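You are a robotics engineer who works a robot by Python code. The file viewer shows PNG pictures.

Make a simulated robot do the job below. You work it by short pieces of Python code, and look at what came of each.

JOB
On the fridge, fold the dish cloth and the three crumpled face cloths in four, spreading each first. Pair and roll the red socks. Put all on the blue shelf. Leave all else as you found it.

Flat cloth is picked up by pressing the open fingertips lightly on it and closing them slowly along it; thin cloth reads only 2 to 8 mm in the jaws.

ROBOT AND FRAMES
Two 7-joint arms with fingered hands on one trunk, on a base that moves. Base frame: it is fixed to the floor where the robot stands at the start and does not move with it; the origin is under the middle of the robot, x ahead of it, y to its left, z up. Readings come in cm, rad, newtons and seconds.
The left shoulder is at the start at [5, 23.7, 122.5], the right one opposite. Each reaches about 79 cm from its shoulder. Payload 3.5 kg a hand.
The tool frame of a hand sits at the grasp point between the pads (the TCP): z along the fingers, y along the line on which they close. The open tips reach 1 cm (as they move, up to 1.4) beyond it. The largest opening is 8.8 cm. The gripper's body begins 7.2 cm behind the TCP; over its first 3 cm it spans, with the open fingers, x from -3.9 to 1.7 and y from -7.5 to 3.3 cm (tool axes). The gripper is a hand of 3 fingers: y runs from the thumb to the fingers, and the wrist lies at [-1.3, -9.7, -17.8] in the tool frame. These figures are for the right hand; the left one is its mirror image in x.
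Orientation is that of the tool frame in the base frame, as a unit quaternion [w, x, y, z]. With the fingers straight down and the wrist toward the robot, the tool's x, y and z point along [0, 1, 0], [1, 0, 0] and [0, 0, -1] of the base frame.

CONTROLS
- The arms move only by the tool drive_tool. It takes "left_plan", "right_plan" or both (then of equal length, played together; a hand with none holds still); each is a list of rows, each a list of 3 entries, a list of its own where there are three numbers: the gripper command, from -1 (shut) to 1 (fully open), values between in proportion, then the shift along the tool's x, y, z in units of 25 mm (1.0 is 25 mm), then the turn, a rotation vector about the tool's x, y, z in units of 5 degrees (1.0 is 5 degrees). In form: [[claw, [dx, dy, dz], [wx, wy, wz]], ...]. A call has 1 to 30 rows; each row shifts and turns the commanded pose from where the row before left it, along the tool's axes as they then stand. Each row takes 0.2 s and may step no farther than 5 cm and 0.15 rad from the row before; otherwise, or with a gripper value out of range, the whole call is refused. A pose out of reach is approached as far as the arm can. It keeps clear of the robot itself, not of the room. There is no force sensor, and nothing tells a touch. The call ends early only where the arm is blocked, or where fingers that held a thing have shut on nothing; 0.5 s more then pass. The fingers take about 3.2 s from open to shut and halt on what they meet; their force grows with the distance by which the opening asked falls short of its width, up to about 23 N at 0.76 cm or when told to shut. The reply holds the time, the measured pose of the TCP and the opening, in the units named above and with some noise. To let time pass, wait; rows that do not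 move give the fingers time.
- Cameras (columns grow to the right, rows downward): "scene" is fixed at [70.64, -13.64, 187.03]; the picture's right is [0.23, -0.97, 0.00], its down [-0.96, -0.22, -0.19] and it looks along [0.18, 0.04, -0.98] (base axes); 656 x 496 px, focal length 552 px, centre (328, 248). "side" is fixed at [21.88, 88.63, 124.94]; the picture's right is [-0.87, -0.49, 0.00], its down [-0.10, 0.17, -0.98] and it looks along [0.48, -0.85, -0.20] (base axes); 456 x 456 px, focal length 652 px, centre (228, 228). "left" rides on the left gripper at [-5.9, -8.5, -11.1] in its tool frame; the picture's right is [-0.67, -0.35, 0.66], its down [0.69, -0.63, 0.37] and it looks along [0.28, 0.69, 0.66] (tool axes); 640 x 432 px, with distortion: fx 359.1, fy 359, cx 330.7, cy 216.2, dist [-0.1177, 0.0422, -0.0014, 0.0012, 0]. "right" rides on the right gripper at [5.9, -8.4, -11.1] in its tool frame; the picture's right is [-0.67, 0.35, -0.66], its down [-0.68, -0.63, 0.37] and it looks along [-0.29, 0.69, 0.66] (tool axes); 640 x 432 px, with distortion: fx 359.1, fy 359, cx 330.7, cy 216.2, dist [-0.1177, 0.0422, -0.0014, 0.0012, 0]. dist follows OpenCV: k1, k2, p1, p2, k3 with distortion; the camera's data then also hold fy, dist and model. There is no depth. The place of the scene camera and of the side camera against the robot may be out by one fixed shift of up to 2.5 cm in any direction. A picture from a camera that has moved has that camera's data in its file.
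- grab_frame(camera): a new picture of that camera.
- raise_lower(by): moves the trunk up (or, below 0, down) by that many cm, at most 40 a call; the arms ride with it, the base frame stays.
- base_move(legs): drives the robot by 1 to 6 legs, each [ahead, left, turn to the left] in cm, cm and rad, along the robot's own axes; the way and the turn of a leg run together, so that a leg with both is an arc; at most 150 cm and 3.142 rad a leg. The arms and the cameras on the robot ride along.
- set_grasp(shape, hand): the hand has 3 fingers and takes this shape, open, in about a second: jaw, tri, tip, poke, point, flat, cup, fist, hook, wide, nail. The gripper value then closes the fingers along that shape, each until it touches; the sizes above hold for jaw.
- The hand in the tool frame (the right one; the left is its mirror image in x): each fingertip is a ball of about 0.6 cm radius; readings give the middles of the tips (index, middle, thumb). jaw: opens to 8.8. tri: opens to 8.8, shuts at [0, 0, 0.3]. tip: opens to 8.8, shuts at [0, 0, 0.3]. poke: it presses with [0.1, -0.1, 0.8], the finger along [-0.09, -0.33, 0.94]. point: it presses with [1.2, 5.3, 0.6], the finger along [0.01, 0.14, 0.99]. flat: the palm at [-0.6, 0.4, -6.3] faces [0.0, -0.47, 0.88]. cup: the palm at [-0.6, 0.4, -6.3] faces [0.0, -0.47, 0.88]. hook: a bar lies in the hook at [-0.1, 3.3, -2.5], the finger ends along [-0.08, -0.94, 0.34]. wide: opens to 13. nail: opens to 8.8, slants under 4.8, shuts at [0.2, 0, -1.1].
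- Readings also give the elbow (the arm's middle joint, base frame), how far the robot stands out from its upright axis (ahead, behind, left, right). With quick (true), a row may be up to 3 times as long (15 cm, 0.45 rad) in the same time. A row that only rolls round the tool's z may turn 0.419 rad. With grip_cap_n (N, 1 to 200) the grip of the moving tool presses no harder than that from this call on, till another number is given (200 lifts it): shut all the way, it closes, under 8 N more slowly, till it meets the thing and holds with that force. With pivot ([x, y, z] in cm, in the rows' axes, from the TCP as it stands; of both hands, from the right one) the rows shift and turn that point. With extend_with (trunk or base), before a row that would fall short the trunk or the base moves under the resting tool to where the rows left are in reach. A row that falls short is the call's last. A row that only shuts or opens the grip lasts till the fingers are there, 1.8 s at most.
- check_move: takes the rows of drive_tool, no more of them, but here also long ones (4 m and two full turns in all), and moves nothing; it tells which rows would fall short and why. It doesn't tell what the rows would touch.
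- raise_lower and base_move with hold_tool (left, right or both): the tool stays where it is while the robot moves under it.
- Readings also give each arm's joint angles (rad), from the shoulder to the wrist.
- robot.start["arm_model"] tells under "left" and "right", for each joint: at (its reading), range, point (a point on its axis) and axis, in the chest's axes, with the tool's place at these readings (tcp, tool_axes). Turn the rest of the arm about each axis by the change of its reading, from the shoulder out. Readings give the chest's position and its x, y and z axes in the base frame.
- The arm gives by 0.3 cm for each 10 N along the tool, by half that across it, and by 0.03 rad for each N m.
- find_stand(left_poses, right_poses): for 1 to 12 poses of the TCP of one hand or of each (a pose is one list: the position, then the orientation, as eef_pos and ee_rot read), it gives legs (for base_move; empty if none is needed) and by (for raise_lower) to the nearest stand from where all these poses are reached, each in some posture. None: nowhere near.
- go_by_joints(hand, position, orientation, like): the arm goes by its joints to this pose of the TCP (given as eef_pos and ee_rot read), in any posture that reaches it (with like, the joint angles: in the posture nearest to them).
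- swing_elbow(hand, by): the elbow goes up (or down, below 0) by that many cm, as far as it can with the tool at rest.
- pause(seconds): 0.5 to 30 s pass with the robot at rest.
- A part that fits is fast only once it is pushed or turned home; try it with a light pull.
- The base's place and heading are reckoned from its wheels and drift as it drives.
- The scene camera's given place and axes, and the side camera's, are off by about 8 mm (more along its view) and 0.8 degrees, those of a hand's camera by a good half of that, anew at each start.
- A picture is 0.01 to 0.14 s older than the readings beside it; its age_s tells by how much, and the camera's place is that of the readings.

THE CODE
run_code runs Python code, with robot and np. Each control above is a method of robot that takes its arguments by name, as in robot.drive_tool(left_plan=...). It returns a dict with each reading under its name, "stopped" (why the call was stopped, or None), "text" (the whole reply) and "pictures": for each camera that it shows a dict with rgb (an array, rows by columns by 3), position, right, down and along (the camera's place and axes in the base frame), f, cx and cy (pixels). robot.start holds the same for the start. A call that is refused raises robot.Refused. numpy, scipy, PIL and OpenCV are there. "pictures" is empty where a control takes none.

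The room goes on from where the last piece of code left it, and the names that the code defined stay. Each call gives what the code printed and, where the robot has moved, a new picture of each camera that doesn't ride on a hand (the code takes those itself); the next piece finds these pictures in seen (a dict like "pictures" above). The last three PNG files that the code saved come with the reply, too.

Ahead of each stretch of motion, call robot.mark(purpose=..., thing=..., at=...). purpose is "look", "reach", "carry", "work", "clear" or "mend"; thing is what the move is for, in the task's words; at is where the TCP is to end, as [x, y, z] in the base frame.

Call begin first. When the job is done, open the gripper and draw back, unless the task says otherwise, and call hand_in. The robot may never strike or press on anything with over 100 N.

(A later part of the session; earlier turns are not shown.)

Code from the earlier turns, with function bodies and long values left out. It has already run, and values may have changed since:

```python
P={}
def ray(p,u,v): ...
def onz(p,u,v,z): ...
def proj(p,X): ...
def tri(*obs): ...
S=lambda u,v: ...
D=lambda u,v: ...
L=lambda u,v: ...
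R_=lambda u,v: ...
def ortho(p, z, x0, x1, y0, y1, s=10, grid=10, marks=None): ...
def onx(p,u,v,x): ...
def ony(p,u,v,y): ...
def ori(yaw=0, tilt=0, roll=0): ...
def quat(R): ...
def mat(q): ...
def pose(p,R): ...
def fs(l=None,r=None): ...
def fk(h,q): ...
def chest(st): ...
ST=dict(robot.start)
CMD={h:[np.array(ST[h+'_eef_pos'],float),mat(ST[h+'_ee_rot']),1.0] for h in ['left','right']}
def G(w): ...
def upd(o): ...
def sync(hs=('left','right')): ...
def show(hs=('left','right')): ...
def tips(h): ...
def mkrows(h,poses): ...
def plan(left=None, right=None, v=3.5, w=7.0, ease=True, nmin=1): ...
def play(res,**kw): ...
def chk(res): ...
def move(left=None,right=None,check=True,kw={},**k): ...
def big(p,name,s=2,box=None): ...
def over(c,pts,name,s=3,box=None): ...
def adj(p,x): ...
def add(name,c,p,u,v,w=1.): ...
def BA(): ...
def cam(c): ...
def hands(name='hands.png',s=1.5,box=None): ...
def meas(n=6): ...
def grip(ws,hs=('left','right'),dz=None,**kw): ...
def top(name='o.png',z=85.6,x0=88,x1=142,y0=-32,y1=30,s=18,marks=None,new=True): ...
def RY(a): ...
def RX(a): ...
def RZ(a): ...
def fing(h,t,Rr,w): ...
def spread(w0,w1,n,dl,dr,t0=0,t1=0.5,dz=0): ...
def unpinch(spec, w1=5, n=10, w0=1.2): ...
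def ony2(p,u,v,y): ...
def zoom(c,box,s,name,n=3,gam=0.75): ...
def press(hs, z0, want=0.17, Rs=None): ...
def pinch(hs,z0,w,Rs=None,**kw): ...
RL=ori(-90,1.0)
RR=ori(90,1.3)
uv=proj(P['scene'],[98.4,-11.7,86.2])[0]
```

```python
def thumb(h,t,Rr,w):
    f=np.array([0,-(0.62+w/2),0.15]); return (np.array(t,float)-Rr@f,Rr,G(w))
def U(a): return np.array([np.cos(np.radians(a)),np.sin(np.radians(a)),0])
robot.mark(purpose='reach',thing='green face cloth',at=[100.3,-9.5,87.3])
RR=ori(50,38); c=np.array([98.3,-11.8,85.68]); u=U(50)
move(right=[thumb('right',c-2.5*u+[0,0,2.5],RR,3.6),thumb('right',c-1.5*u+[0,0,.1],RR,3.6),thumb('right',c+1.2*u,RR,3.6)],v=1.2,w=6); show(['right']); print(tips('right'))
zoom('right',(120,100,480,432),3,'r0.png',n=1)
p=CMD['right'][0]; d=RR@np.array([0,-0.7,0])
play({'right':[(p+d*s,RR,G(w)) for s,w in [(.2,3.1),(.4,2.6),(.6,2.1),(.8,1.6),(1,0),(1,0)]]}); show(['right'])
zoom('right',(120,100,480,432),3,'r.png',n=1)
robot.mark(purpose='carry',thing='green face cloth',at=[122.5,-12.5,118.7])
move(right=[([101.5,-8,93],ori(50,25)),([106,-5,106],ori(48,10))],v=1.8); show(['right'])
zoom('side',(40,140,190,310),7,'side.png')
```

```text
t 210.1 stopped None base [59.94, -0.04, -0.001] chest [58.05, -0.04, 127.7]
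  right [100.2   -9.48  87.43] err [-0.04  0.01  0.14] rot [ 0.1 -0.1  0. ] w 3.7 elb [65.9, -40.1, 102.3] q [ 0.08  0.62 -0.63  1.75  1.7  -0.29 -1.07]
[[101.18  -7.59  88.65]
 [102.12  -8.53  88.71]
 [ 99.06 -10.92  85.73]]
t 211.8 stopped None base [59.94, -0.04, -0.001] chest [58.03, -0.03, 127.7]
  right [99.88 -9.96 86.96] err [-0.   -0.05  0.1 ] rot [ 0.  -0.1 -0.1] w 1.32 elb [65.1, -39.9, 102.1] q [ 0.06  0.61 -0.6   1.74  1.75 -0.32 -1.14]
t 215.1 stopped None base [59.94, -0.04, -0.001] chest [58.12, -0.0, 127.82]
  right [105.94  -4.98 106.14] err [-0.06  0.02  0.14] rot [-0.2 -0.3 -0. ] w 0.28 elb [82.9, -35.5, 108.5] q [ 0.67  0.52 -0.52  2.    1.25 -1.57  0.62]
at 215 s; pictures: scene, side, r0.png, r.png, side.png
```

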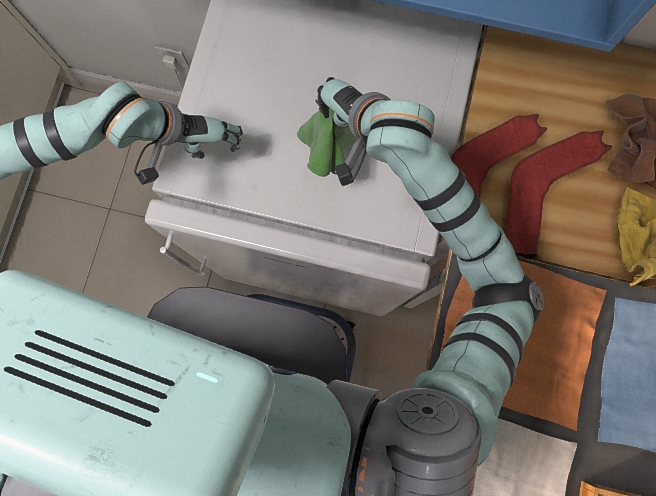

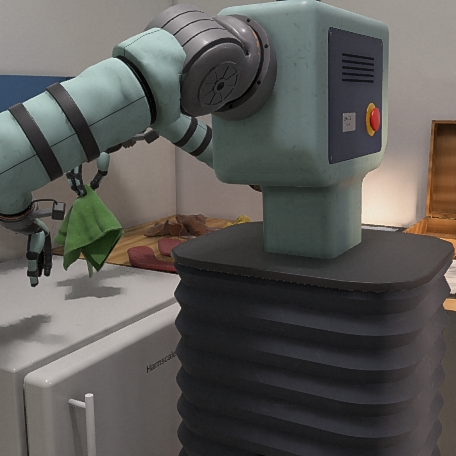

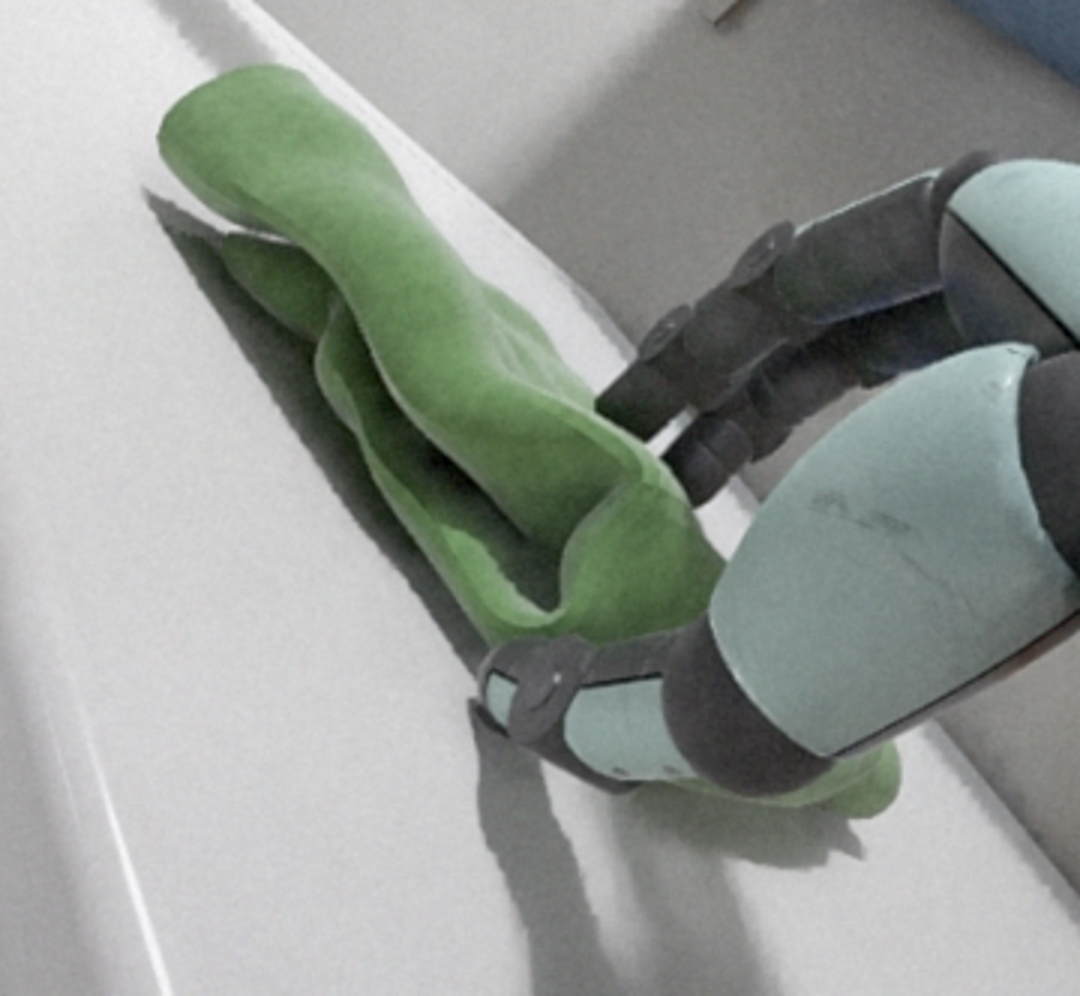

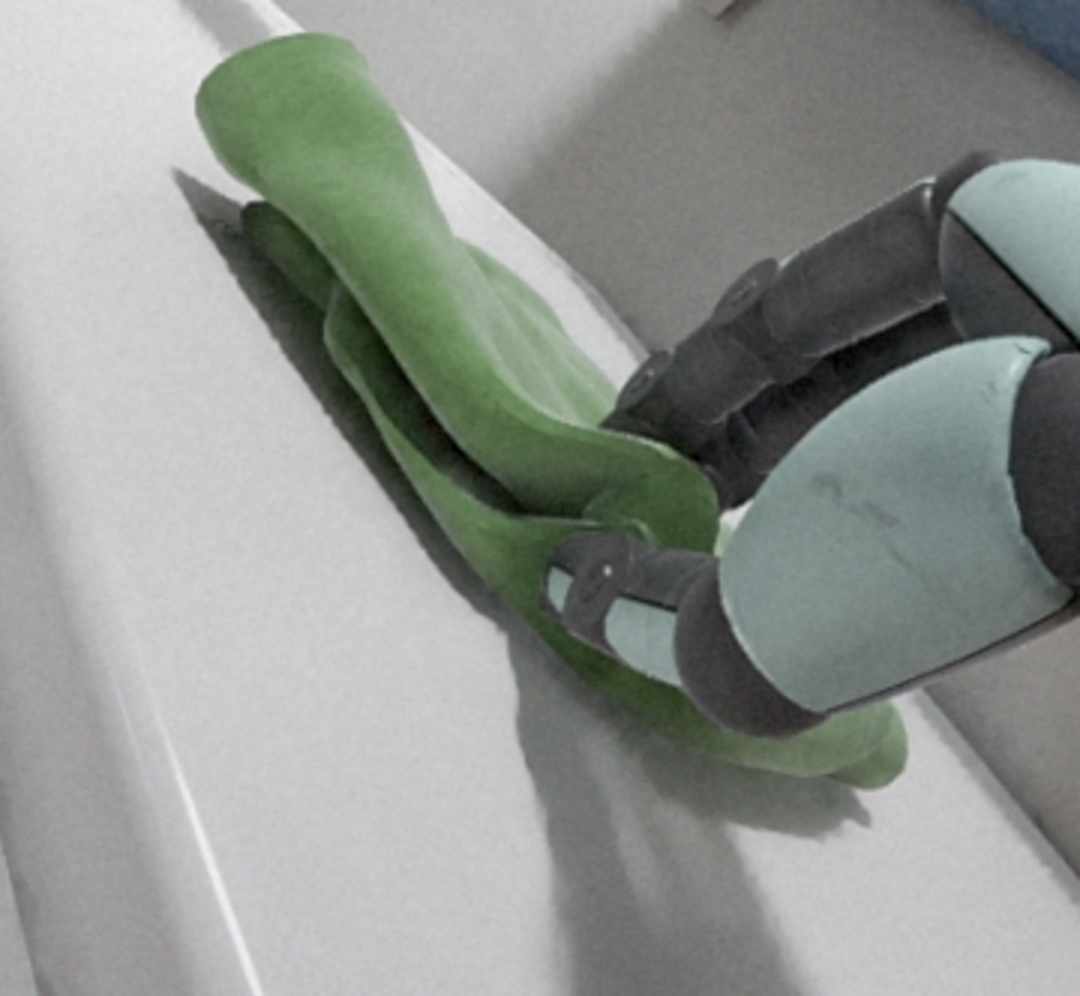

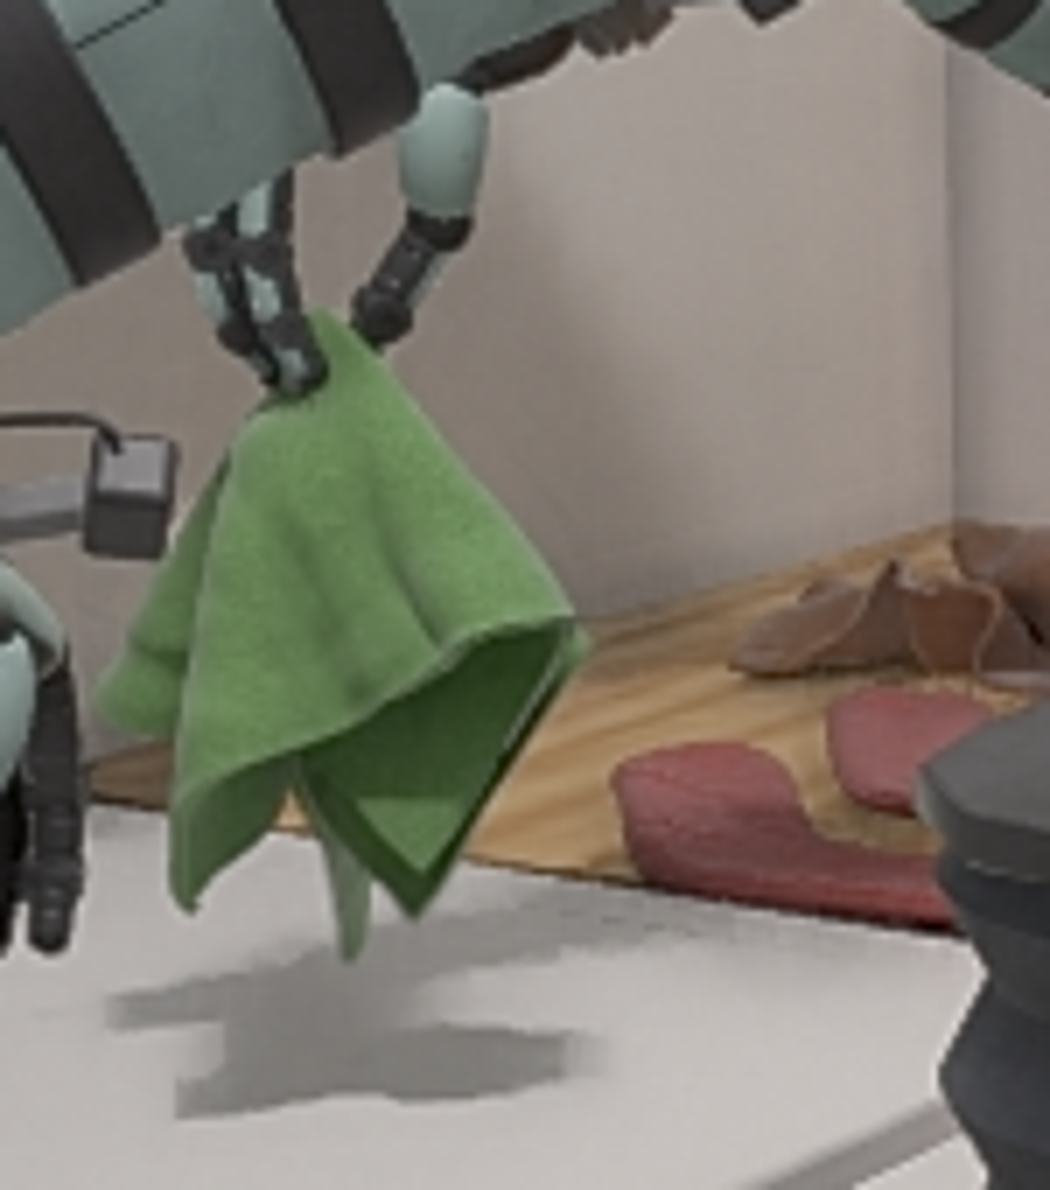

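```python
zoom('left',(150,0,640,300),2.5,'l.png'); zoom('right',(0,100,450,432),2.5,'r.png'); zoom('scene',(280,80,380,190),9,'s.png')
```

```text
at 216 s; pictures: l.png, r.png, s.png
```

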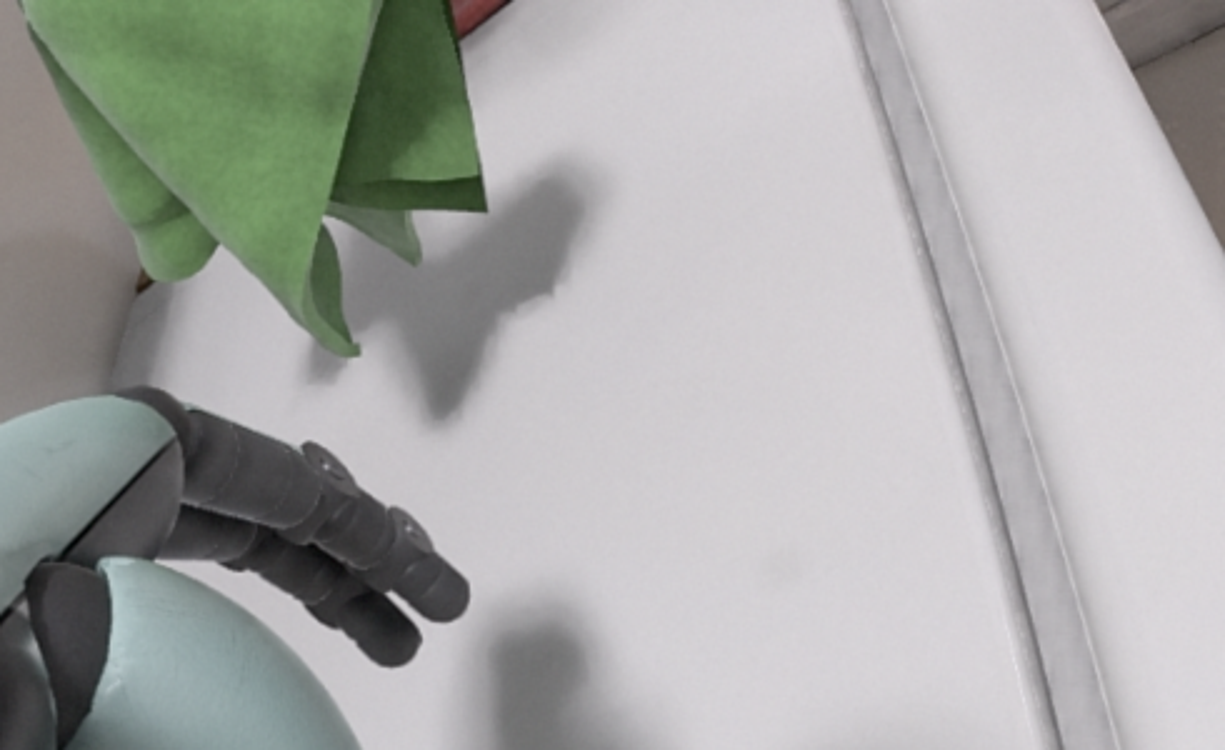

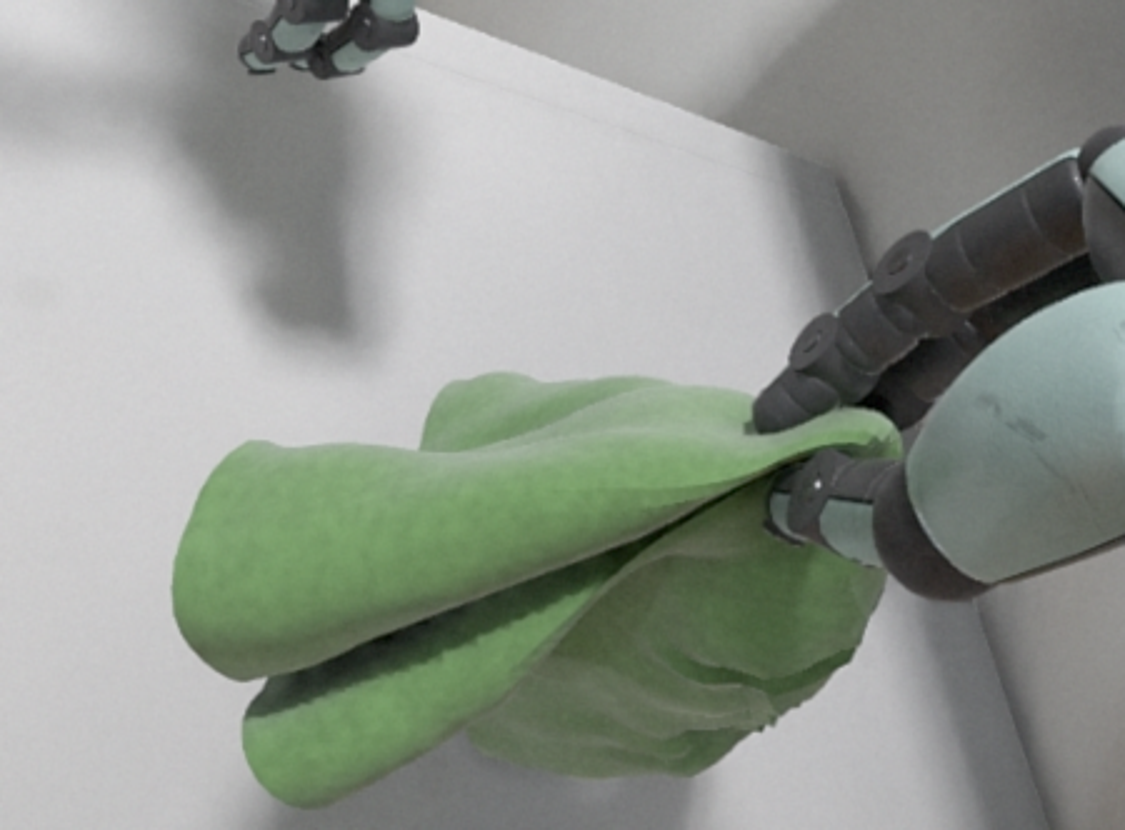

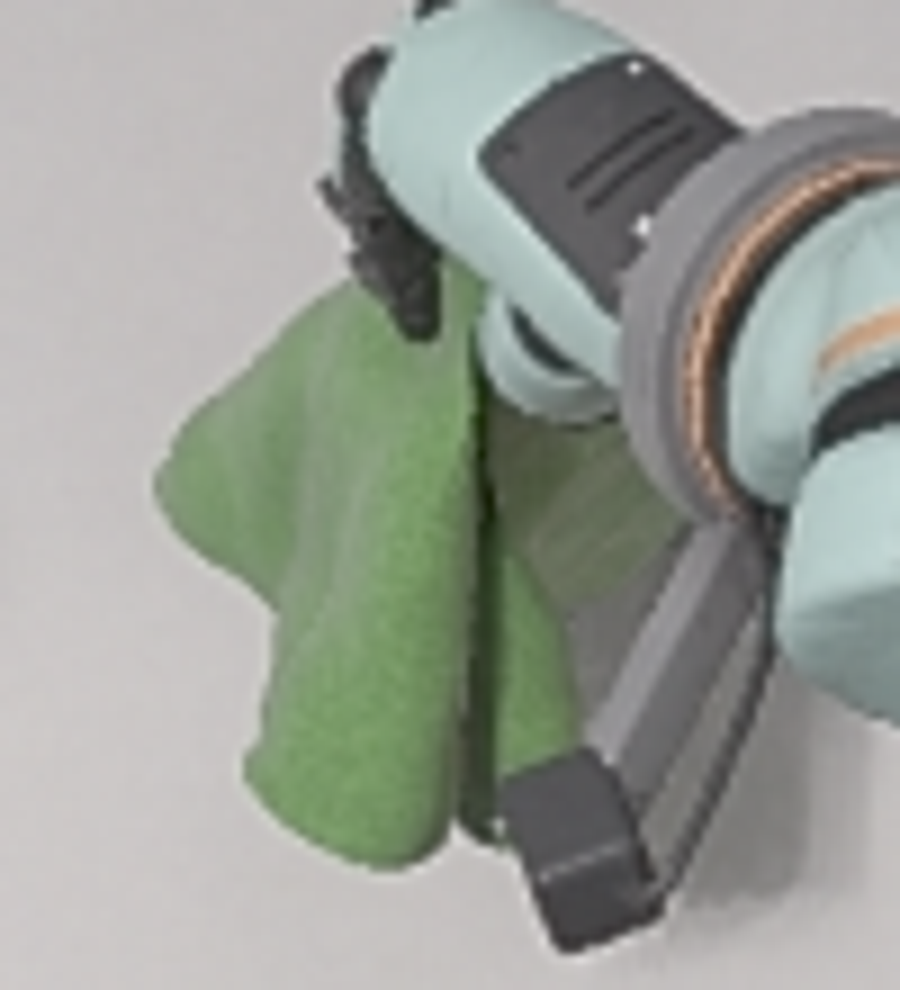

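```python
t=np.array(ST['right_eef_pos'])
for n,a,b in [('top',(193,908),(358,352)),('bottom',(350,962),(418,263)),('in1',(415,918),(486,210)),('in2',(425,872),(480,178))]:
    X,e=tri((P['side'],40+a[0]/7,140+a[1]/7),(P['left'],150+b[0]/2.5,b[1]/2.5)); d=X-t
    print(n,X,e,'normal',round(d@U(48),1),'lateral',round(d@U(138),1),'down',round(-d[2],1))
```

```text
top [106.66   0.9   92.31] [0.2 0.2] normal 4.9 lateral 3.4 down 13.8
bottom [108.2   -6.8   88.53] [0.3 0.3] normal 0.2 lateral -2.9 down 17.6
in1 [102.59  -3.24  91.44] [0.25 0.25] normal -0.9 lateral 3.7 down 14.7
in2 [101.57  -2.53  93.  ] [0.26 0.26] normal -1.1 lateral 4.9 down 13.1
at 216 s; pictures: none, as the robot has not moved
```

```python
robot.mark(purpose='mend',thing='green face cloth',at=[100,-8,86.9])
move(right=[([111,4,104.5],ori(48,15))],v=2)
move(right=[([108.5,1.3,99],ori(48,22)),([104,-3.7,92],ori(48,32)),([100,-8,87.0],ori(48,38))],v=1.6); show(['right'])
top(z=86.2,x0=92,x1=120,y0=-18,y1=14,s=32); zoom('left',(250,0,560,280),4,'l.png')
```

```text
t 222.6 stopped None base [59.94, -0.04, -0.001] chest [58.04, -0.04, 127.77]
  right [99.98 -8.14 87.2 ] err [-0.02 -0.14  0.2 ] rot [ 0.2 -0.2 -0.1] w 0.12 elb [68.7, -41.9, 104.2] q [ 0.19  0.71 -0.84  1.77  0.83 -0.03 -0.23]
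at 223 s; pictures: scene, side, o.png, l.png
```

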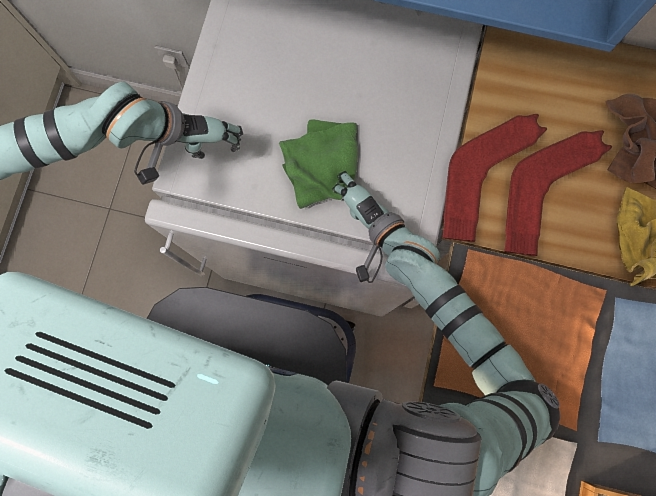

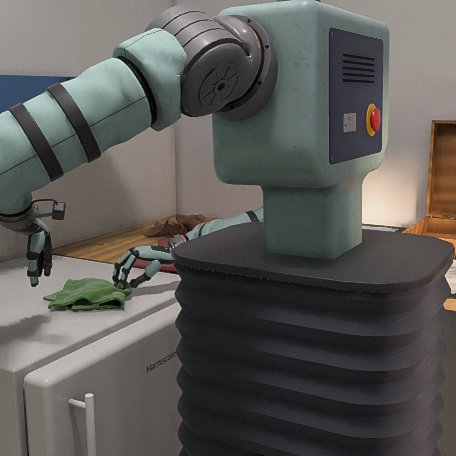

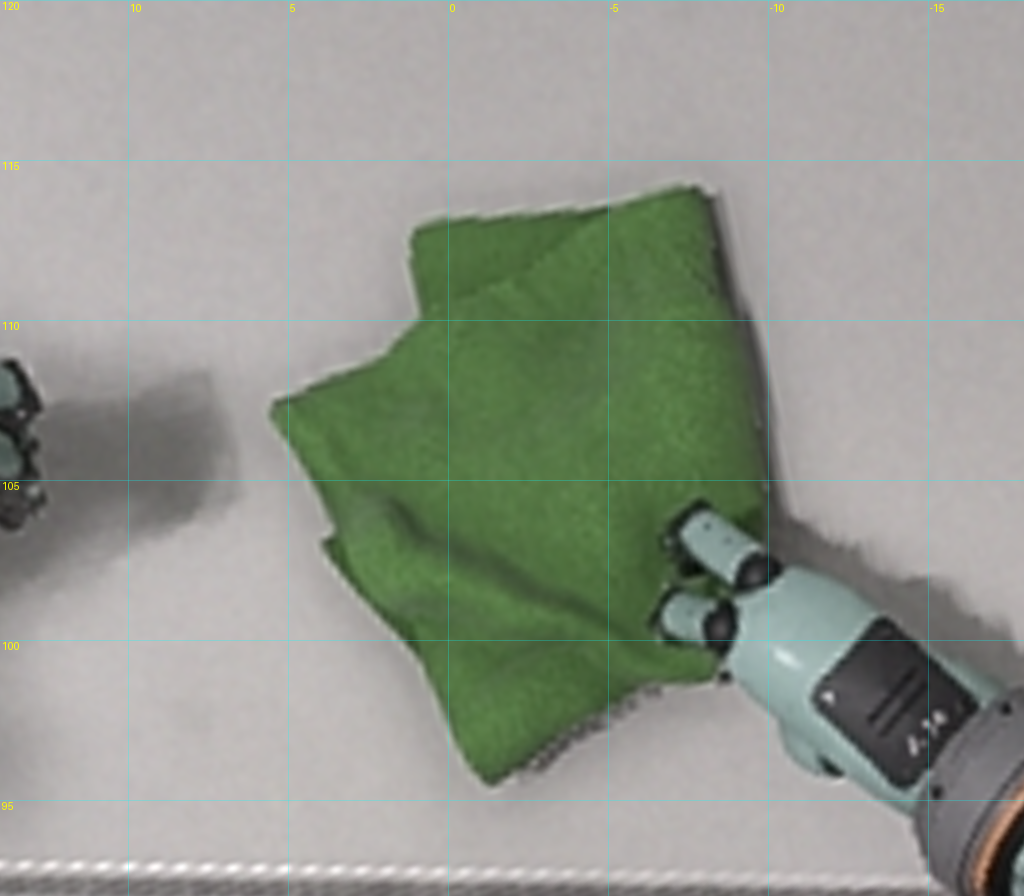

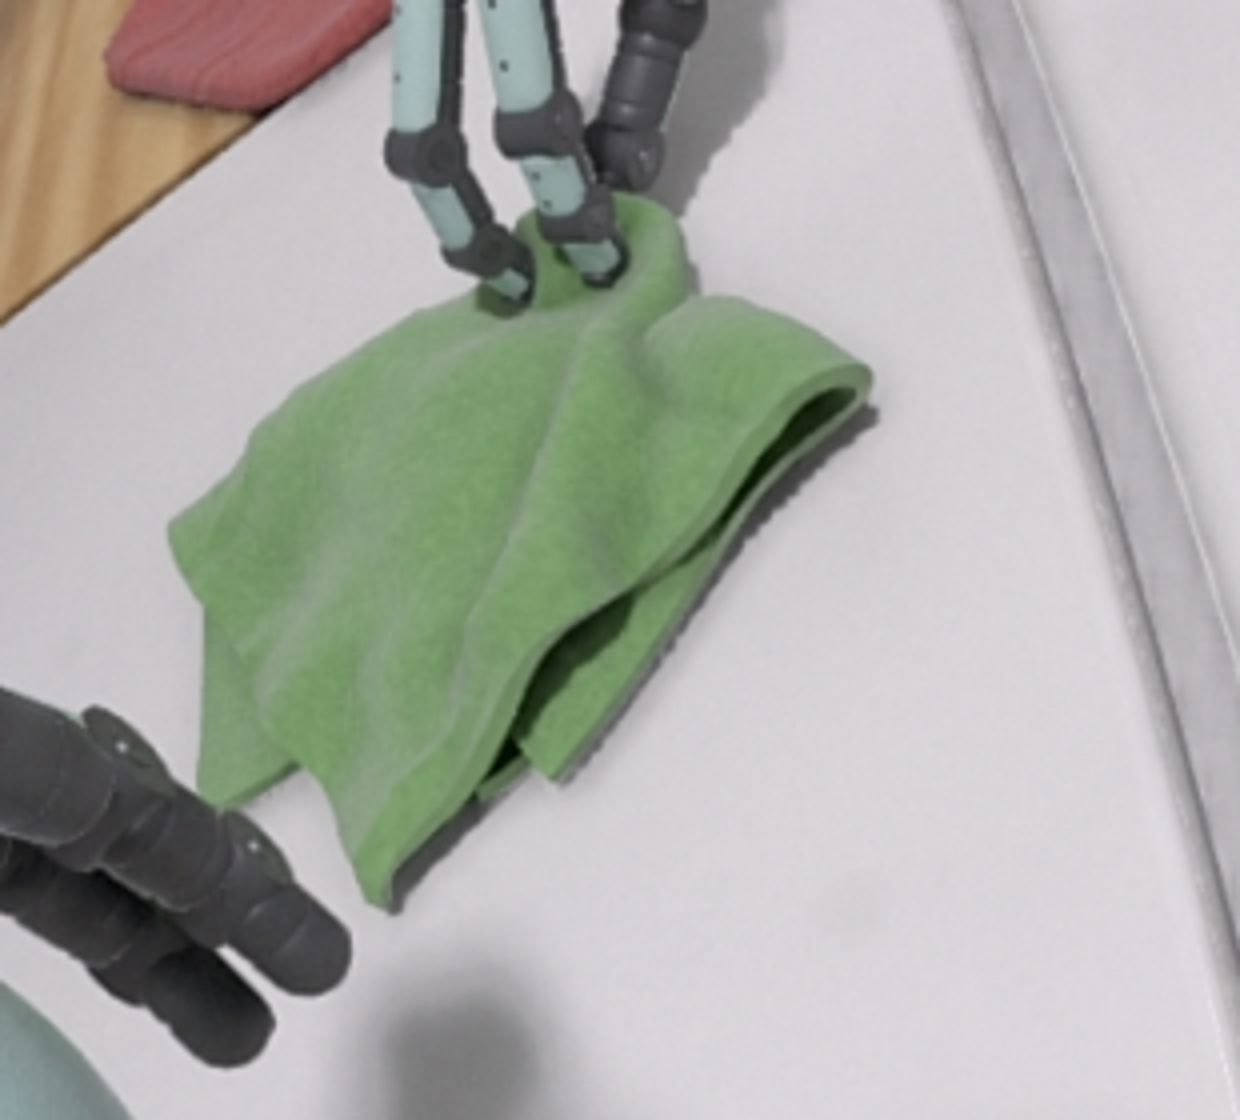

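```python
robot.mark(purpose='mend',thing='green face cloth',at=[108,1.5,86.3])
move(right=[([100.2,-7.8,87.6],None,G(2.6))],nmin=4,ease=False)
RR=ori(122,0.5)
move(right=[([98.5,-9.7,89.5],ori(50,34)),([103,-4,93],ori(85,15),G(4)),([108,1.5,90],RR),([108,1.5,88],)],v=3,w=7.5); show(['right'])
top(z=86.0,x0=92,x1=120,y0=-18,y1=14,s=32,marks=tips('right'))
cam('right'); ortho(P['right'],86,98,118,-8,12,40,grid=2,marks=list(tips('right'))).save('o2.png')
```

```text
t 228.3 stopped None base [59.94, -0.04, -0.001] chest [58.18, 0.08, 127.76]
  right [108.07   1.59  88.15] err [0.07 0.09 0.15] rot [ 0.2 -0.3  0. ] w 3.74 elb [90.9, -20.1, 116.3] q [ 1.19  0.15 -1.25  0.58  2.4  -1.49 -1.29]
at 228 s; pictures: scene, side, o.png, o2.png
```

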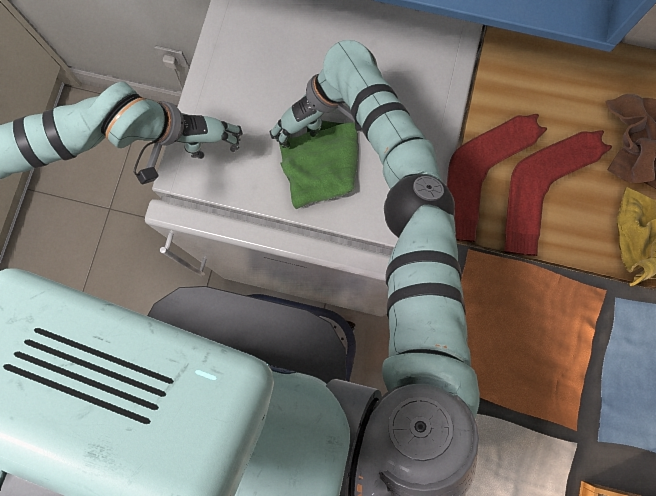

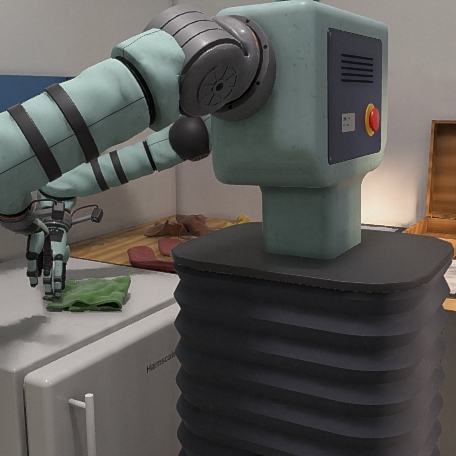

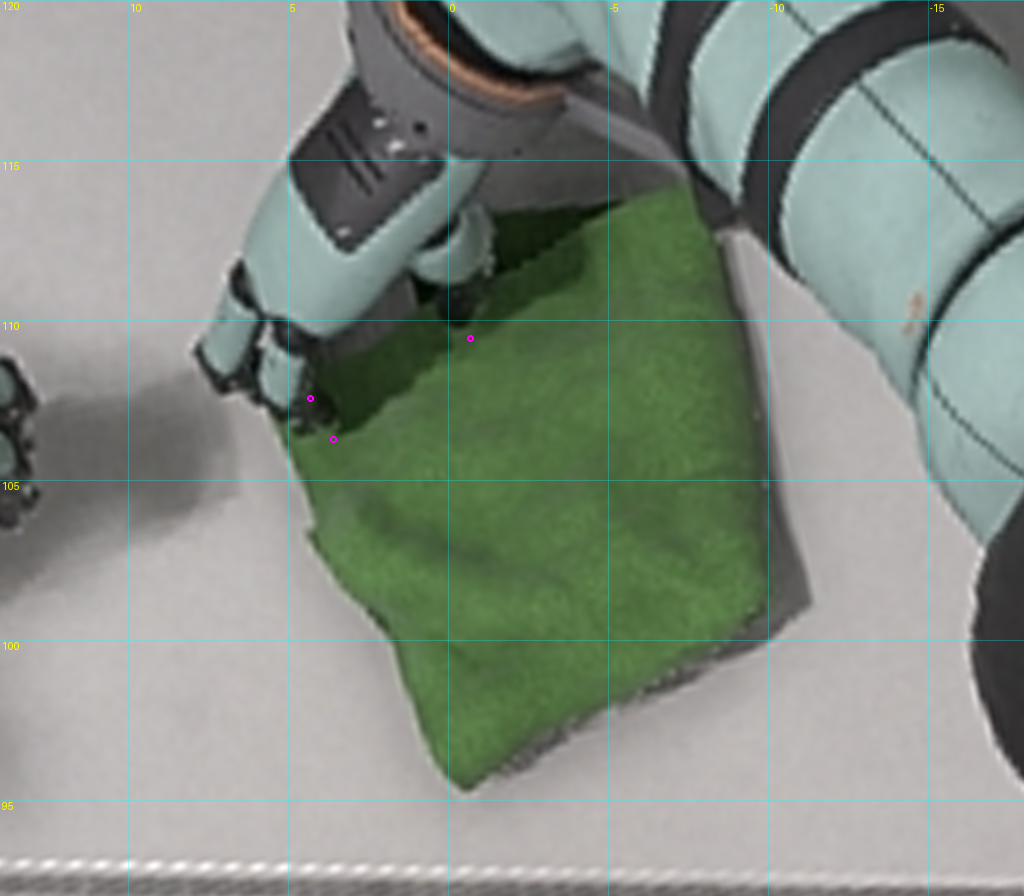

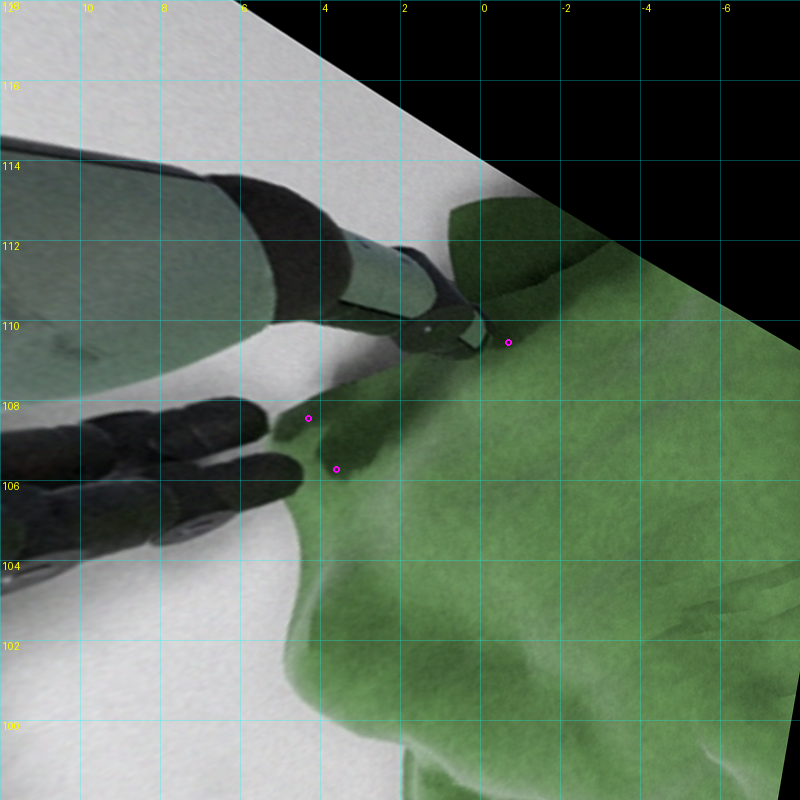

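```python
CMD0=CMD['right'][0]
move(right=[([107.6,1.5,87.2],)],v=1,ease=False)
pinch(['right'],86.15,4.0)
robot.mark(purpose='work',thing='green face cloth',at=[98,6,121])
move(right=[([106,1,96],ori(110)),([101,3,110],ori(65)),([98,6,121],ori(20))],v=3,left=[([100,16,95],),([100,21,96],),([100,24,97],)]); show()
zoom('side',(0,60,200,340),4,'side.png'); hands(s=1.2)
```

```text
press {'right': (86.39, np.float64(0.24))}
  tips right [[105.84, 3.56, 86.09], [107.12, 4.3, 86.13], [108.94, -0.77, 86.02]]
t 232.8 stopped None base [59.93, -0.04, -0.001] chest [58.08, 0.05, 127.76]
  right [107.65   1.55  86.3 ] err [0.05 0.05 0.33] rot [ 0.2 -0.3  0. ] w 1.06 elb [90.3, -18.7, 115.4] q [ 1.16  0.1  -1.23  0.48  2.38 -1.49 -1.35]
   [[0.18, 1.02, 0.22], [-1.0, 1.11, 0.2], [0.0, -0.47, 0.03]]
t 237.6 stopped None base [59.94, -0.04, -0.001] chest [58.1, 0.12, 127.75]
  left [99.93 24.1  97.  ] err [-0.07  0.1   0.  ] rot [-0.3  0.1  0. ] w 4.36 elb [73.8, 50.8, 119.5] q [ 0.5   1.25 -0.73  2.   -1.95  0.97  2.51]
  right [ 97.89   5.96 121.11] err [-0.11 -0.04  0.11] rot [-0.1 -0.2 -0. ] w 0.16 elb [87.4, -25.6, 149.1] q [ 2.22  0.66 -1.66  2.02  1.77 -1.25  1.94]
at 238 s; pictures: scene, side, side.png, hands.png
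```

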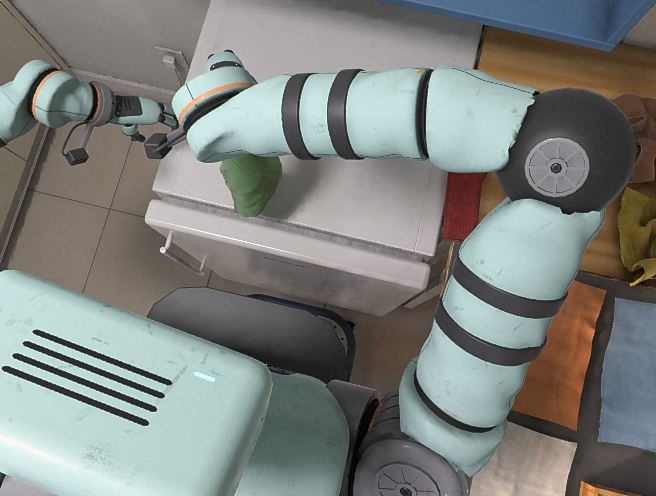

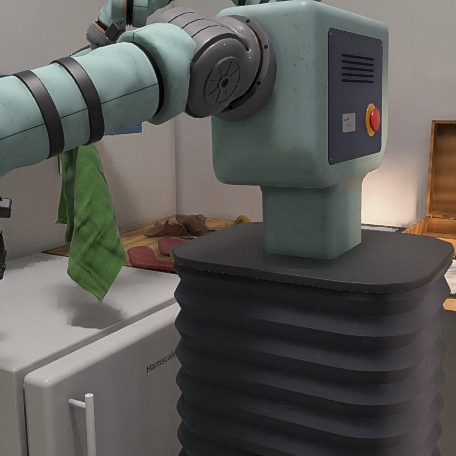

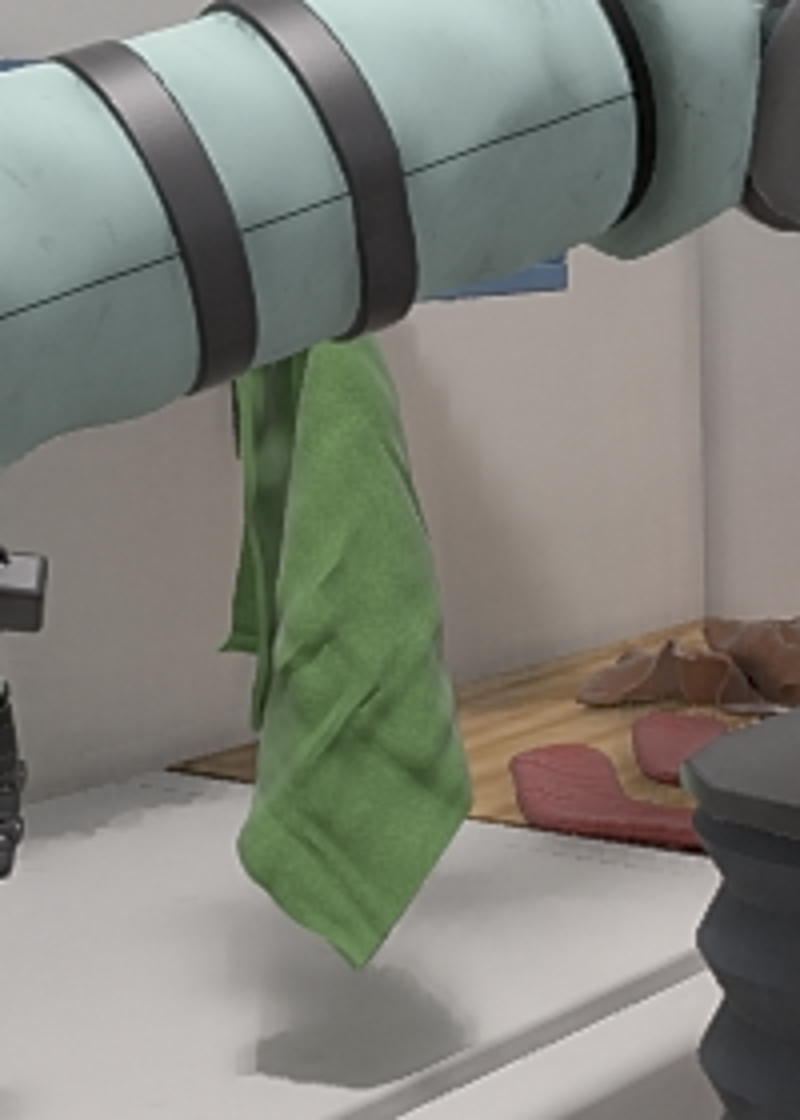

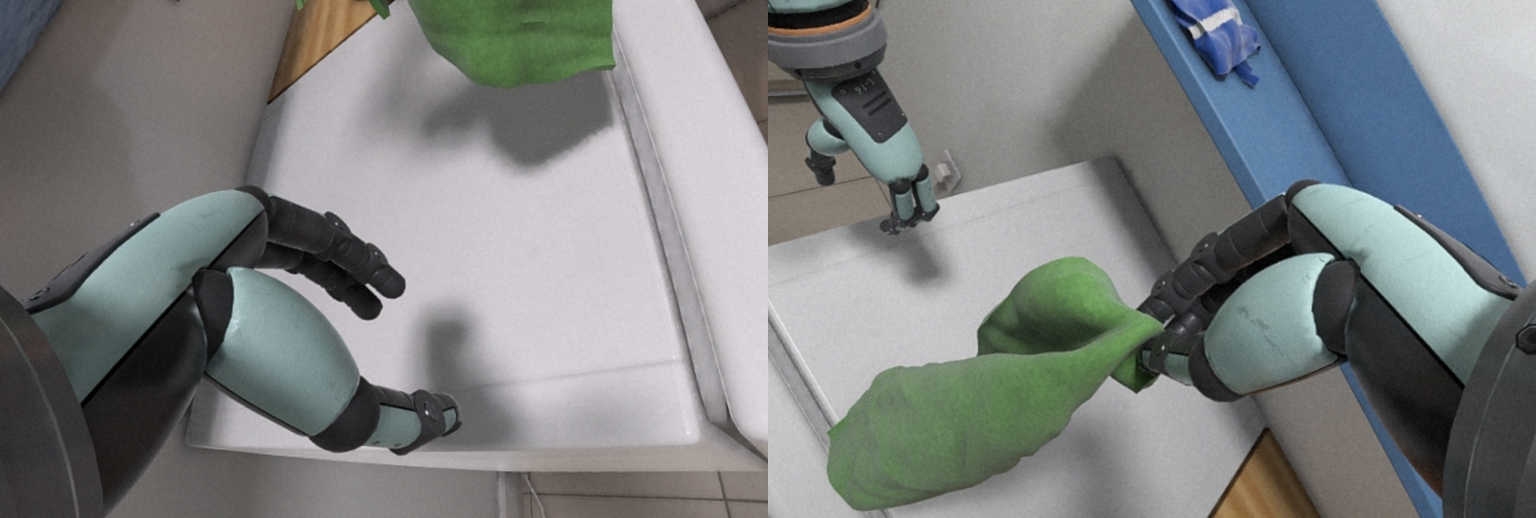

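```python
zoom('left',(200,0,560,100),3.5,'l.png'); zoom('right',(20,170,380,432),3.5,'r.png'); zoom('side',(40,130,140,310),7,'side.png')
print(tri((P['side'],222/4,60+650/4),(P['left'],299/1.2,8/1.2)),tri((P['side'],258/4,60+730/4),(P['left'],385/1.2,15/1.2)),tri((P['side'],360/4,60+968/4),(P['left'],612/1.2,67/1.2)))
```

```text
(array([103.66,   6.26, 102.23]), array([0.33, 0.33])) (array([99.15,  9.04, 99.93]), array([0.12, 0.12])) (array([91.76, 11.19, 91.7 ]), array([0.44, 0.44]))
at 242 s; pictures: l.png, r.png, side.png
```

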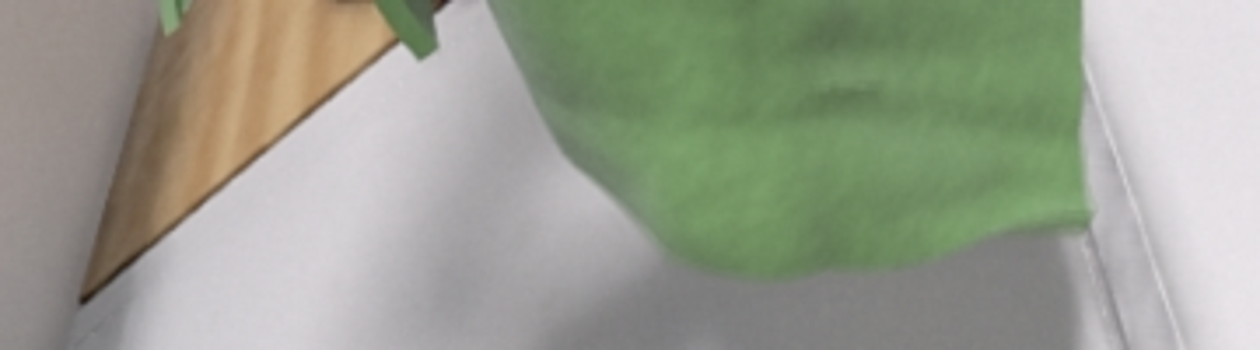

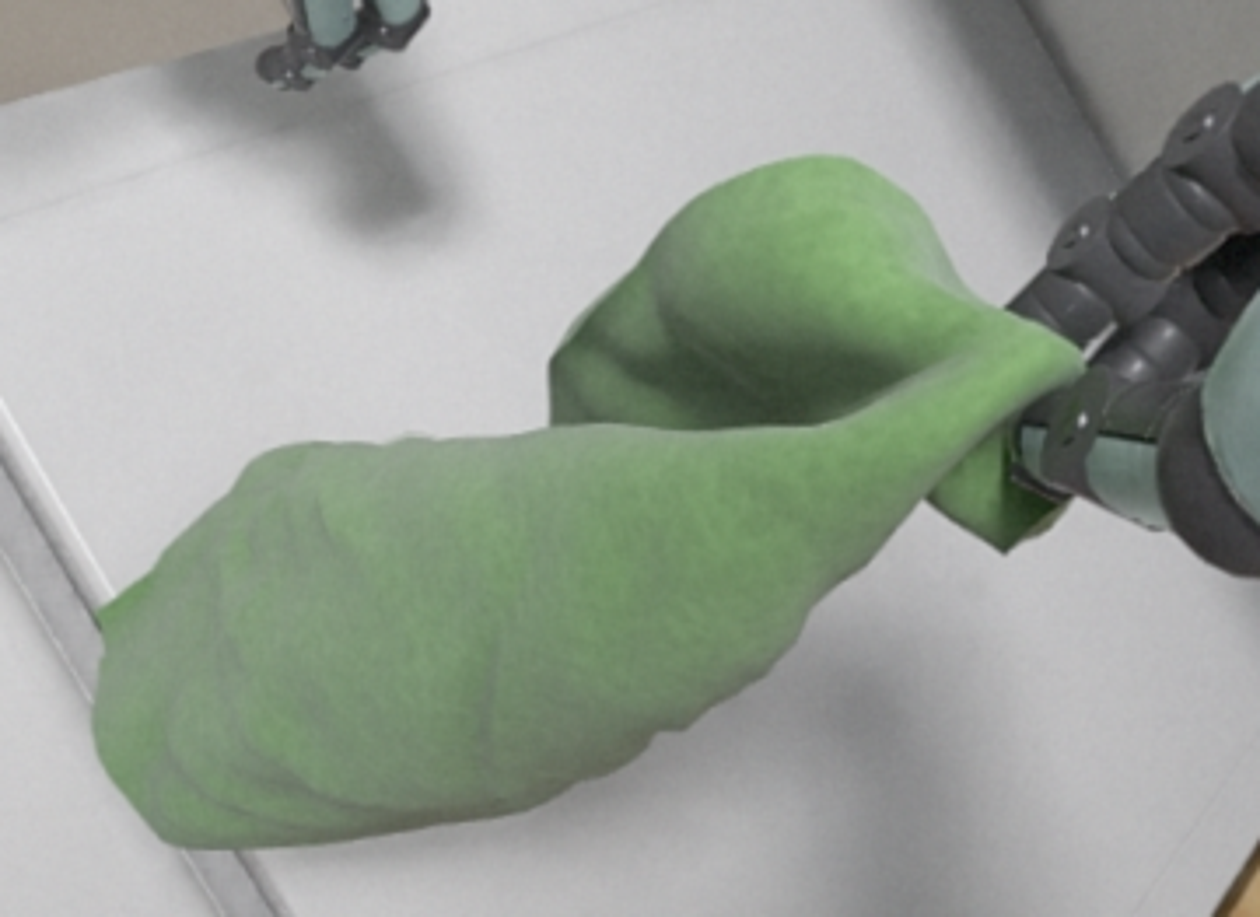

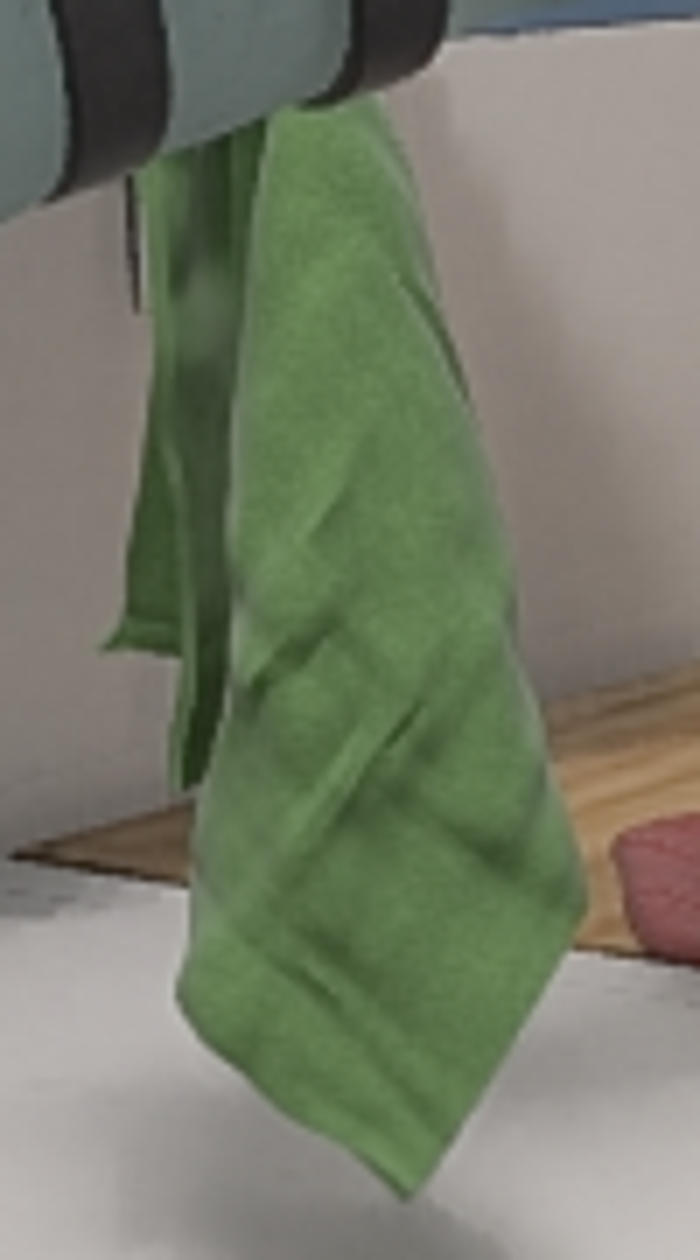

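```python
robot.mark(purpose='work',thing='green face cloth',at=[97,-17,87])
move(right=[([106,8,120],ori(45,10)),([112,12,118],ori(62,15))],v=2,left=[([100,27,98],),([100,30,100],)])
move(right=[([109.5,7.5,110],ori(62,20)),([104,-3,98],ori(62,27)),([99.5,-11.5,90],ori(62,30)),([97,-16.5,87.2],ori(62,30))],v=2.2); show()
top(z=86.0,x0=88,x1=130,y0=-25,y1=25,s=22); hands(s=1.2)
```

```text
t 250.1 stopped None base [59.94, -0.04, -0.001] chest [58.04, -0.02, 127.74]
  left [ 99.94  30.06 100.06] err [-0.06  0.06  0.06] rot [-0.3  0.1  0. ] w 4.36 elb [71.2, 52.6, 123.1] q [ 0.43  1.4  -0.61  1.94 -1.68  0.99  2.27]
  right [ 97.03 -16.49  87.28] err [0.03 0.01 0.08] rot [-0.3 -0.2 -0.1] w 0.16 elb [75.1, -49.0, 116.2] q [ 0.57  1.14 -1.35  1.8   0.4   0.29  0.34]
at 250 s; pictures: scene, side, o.png, hands.png
```

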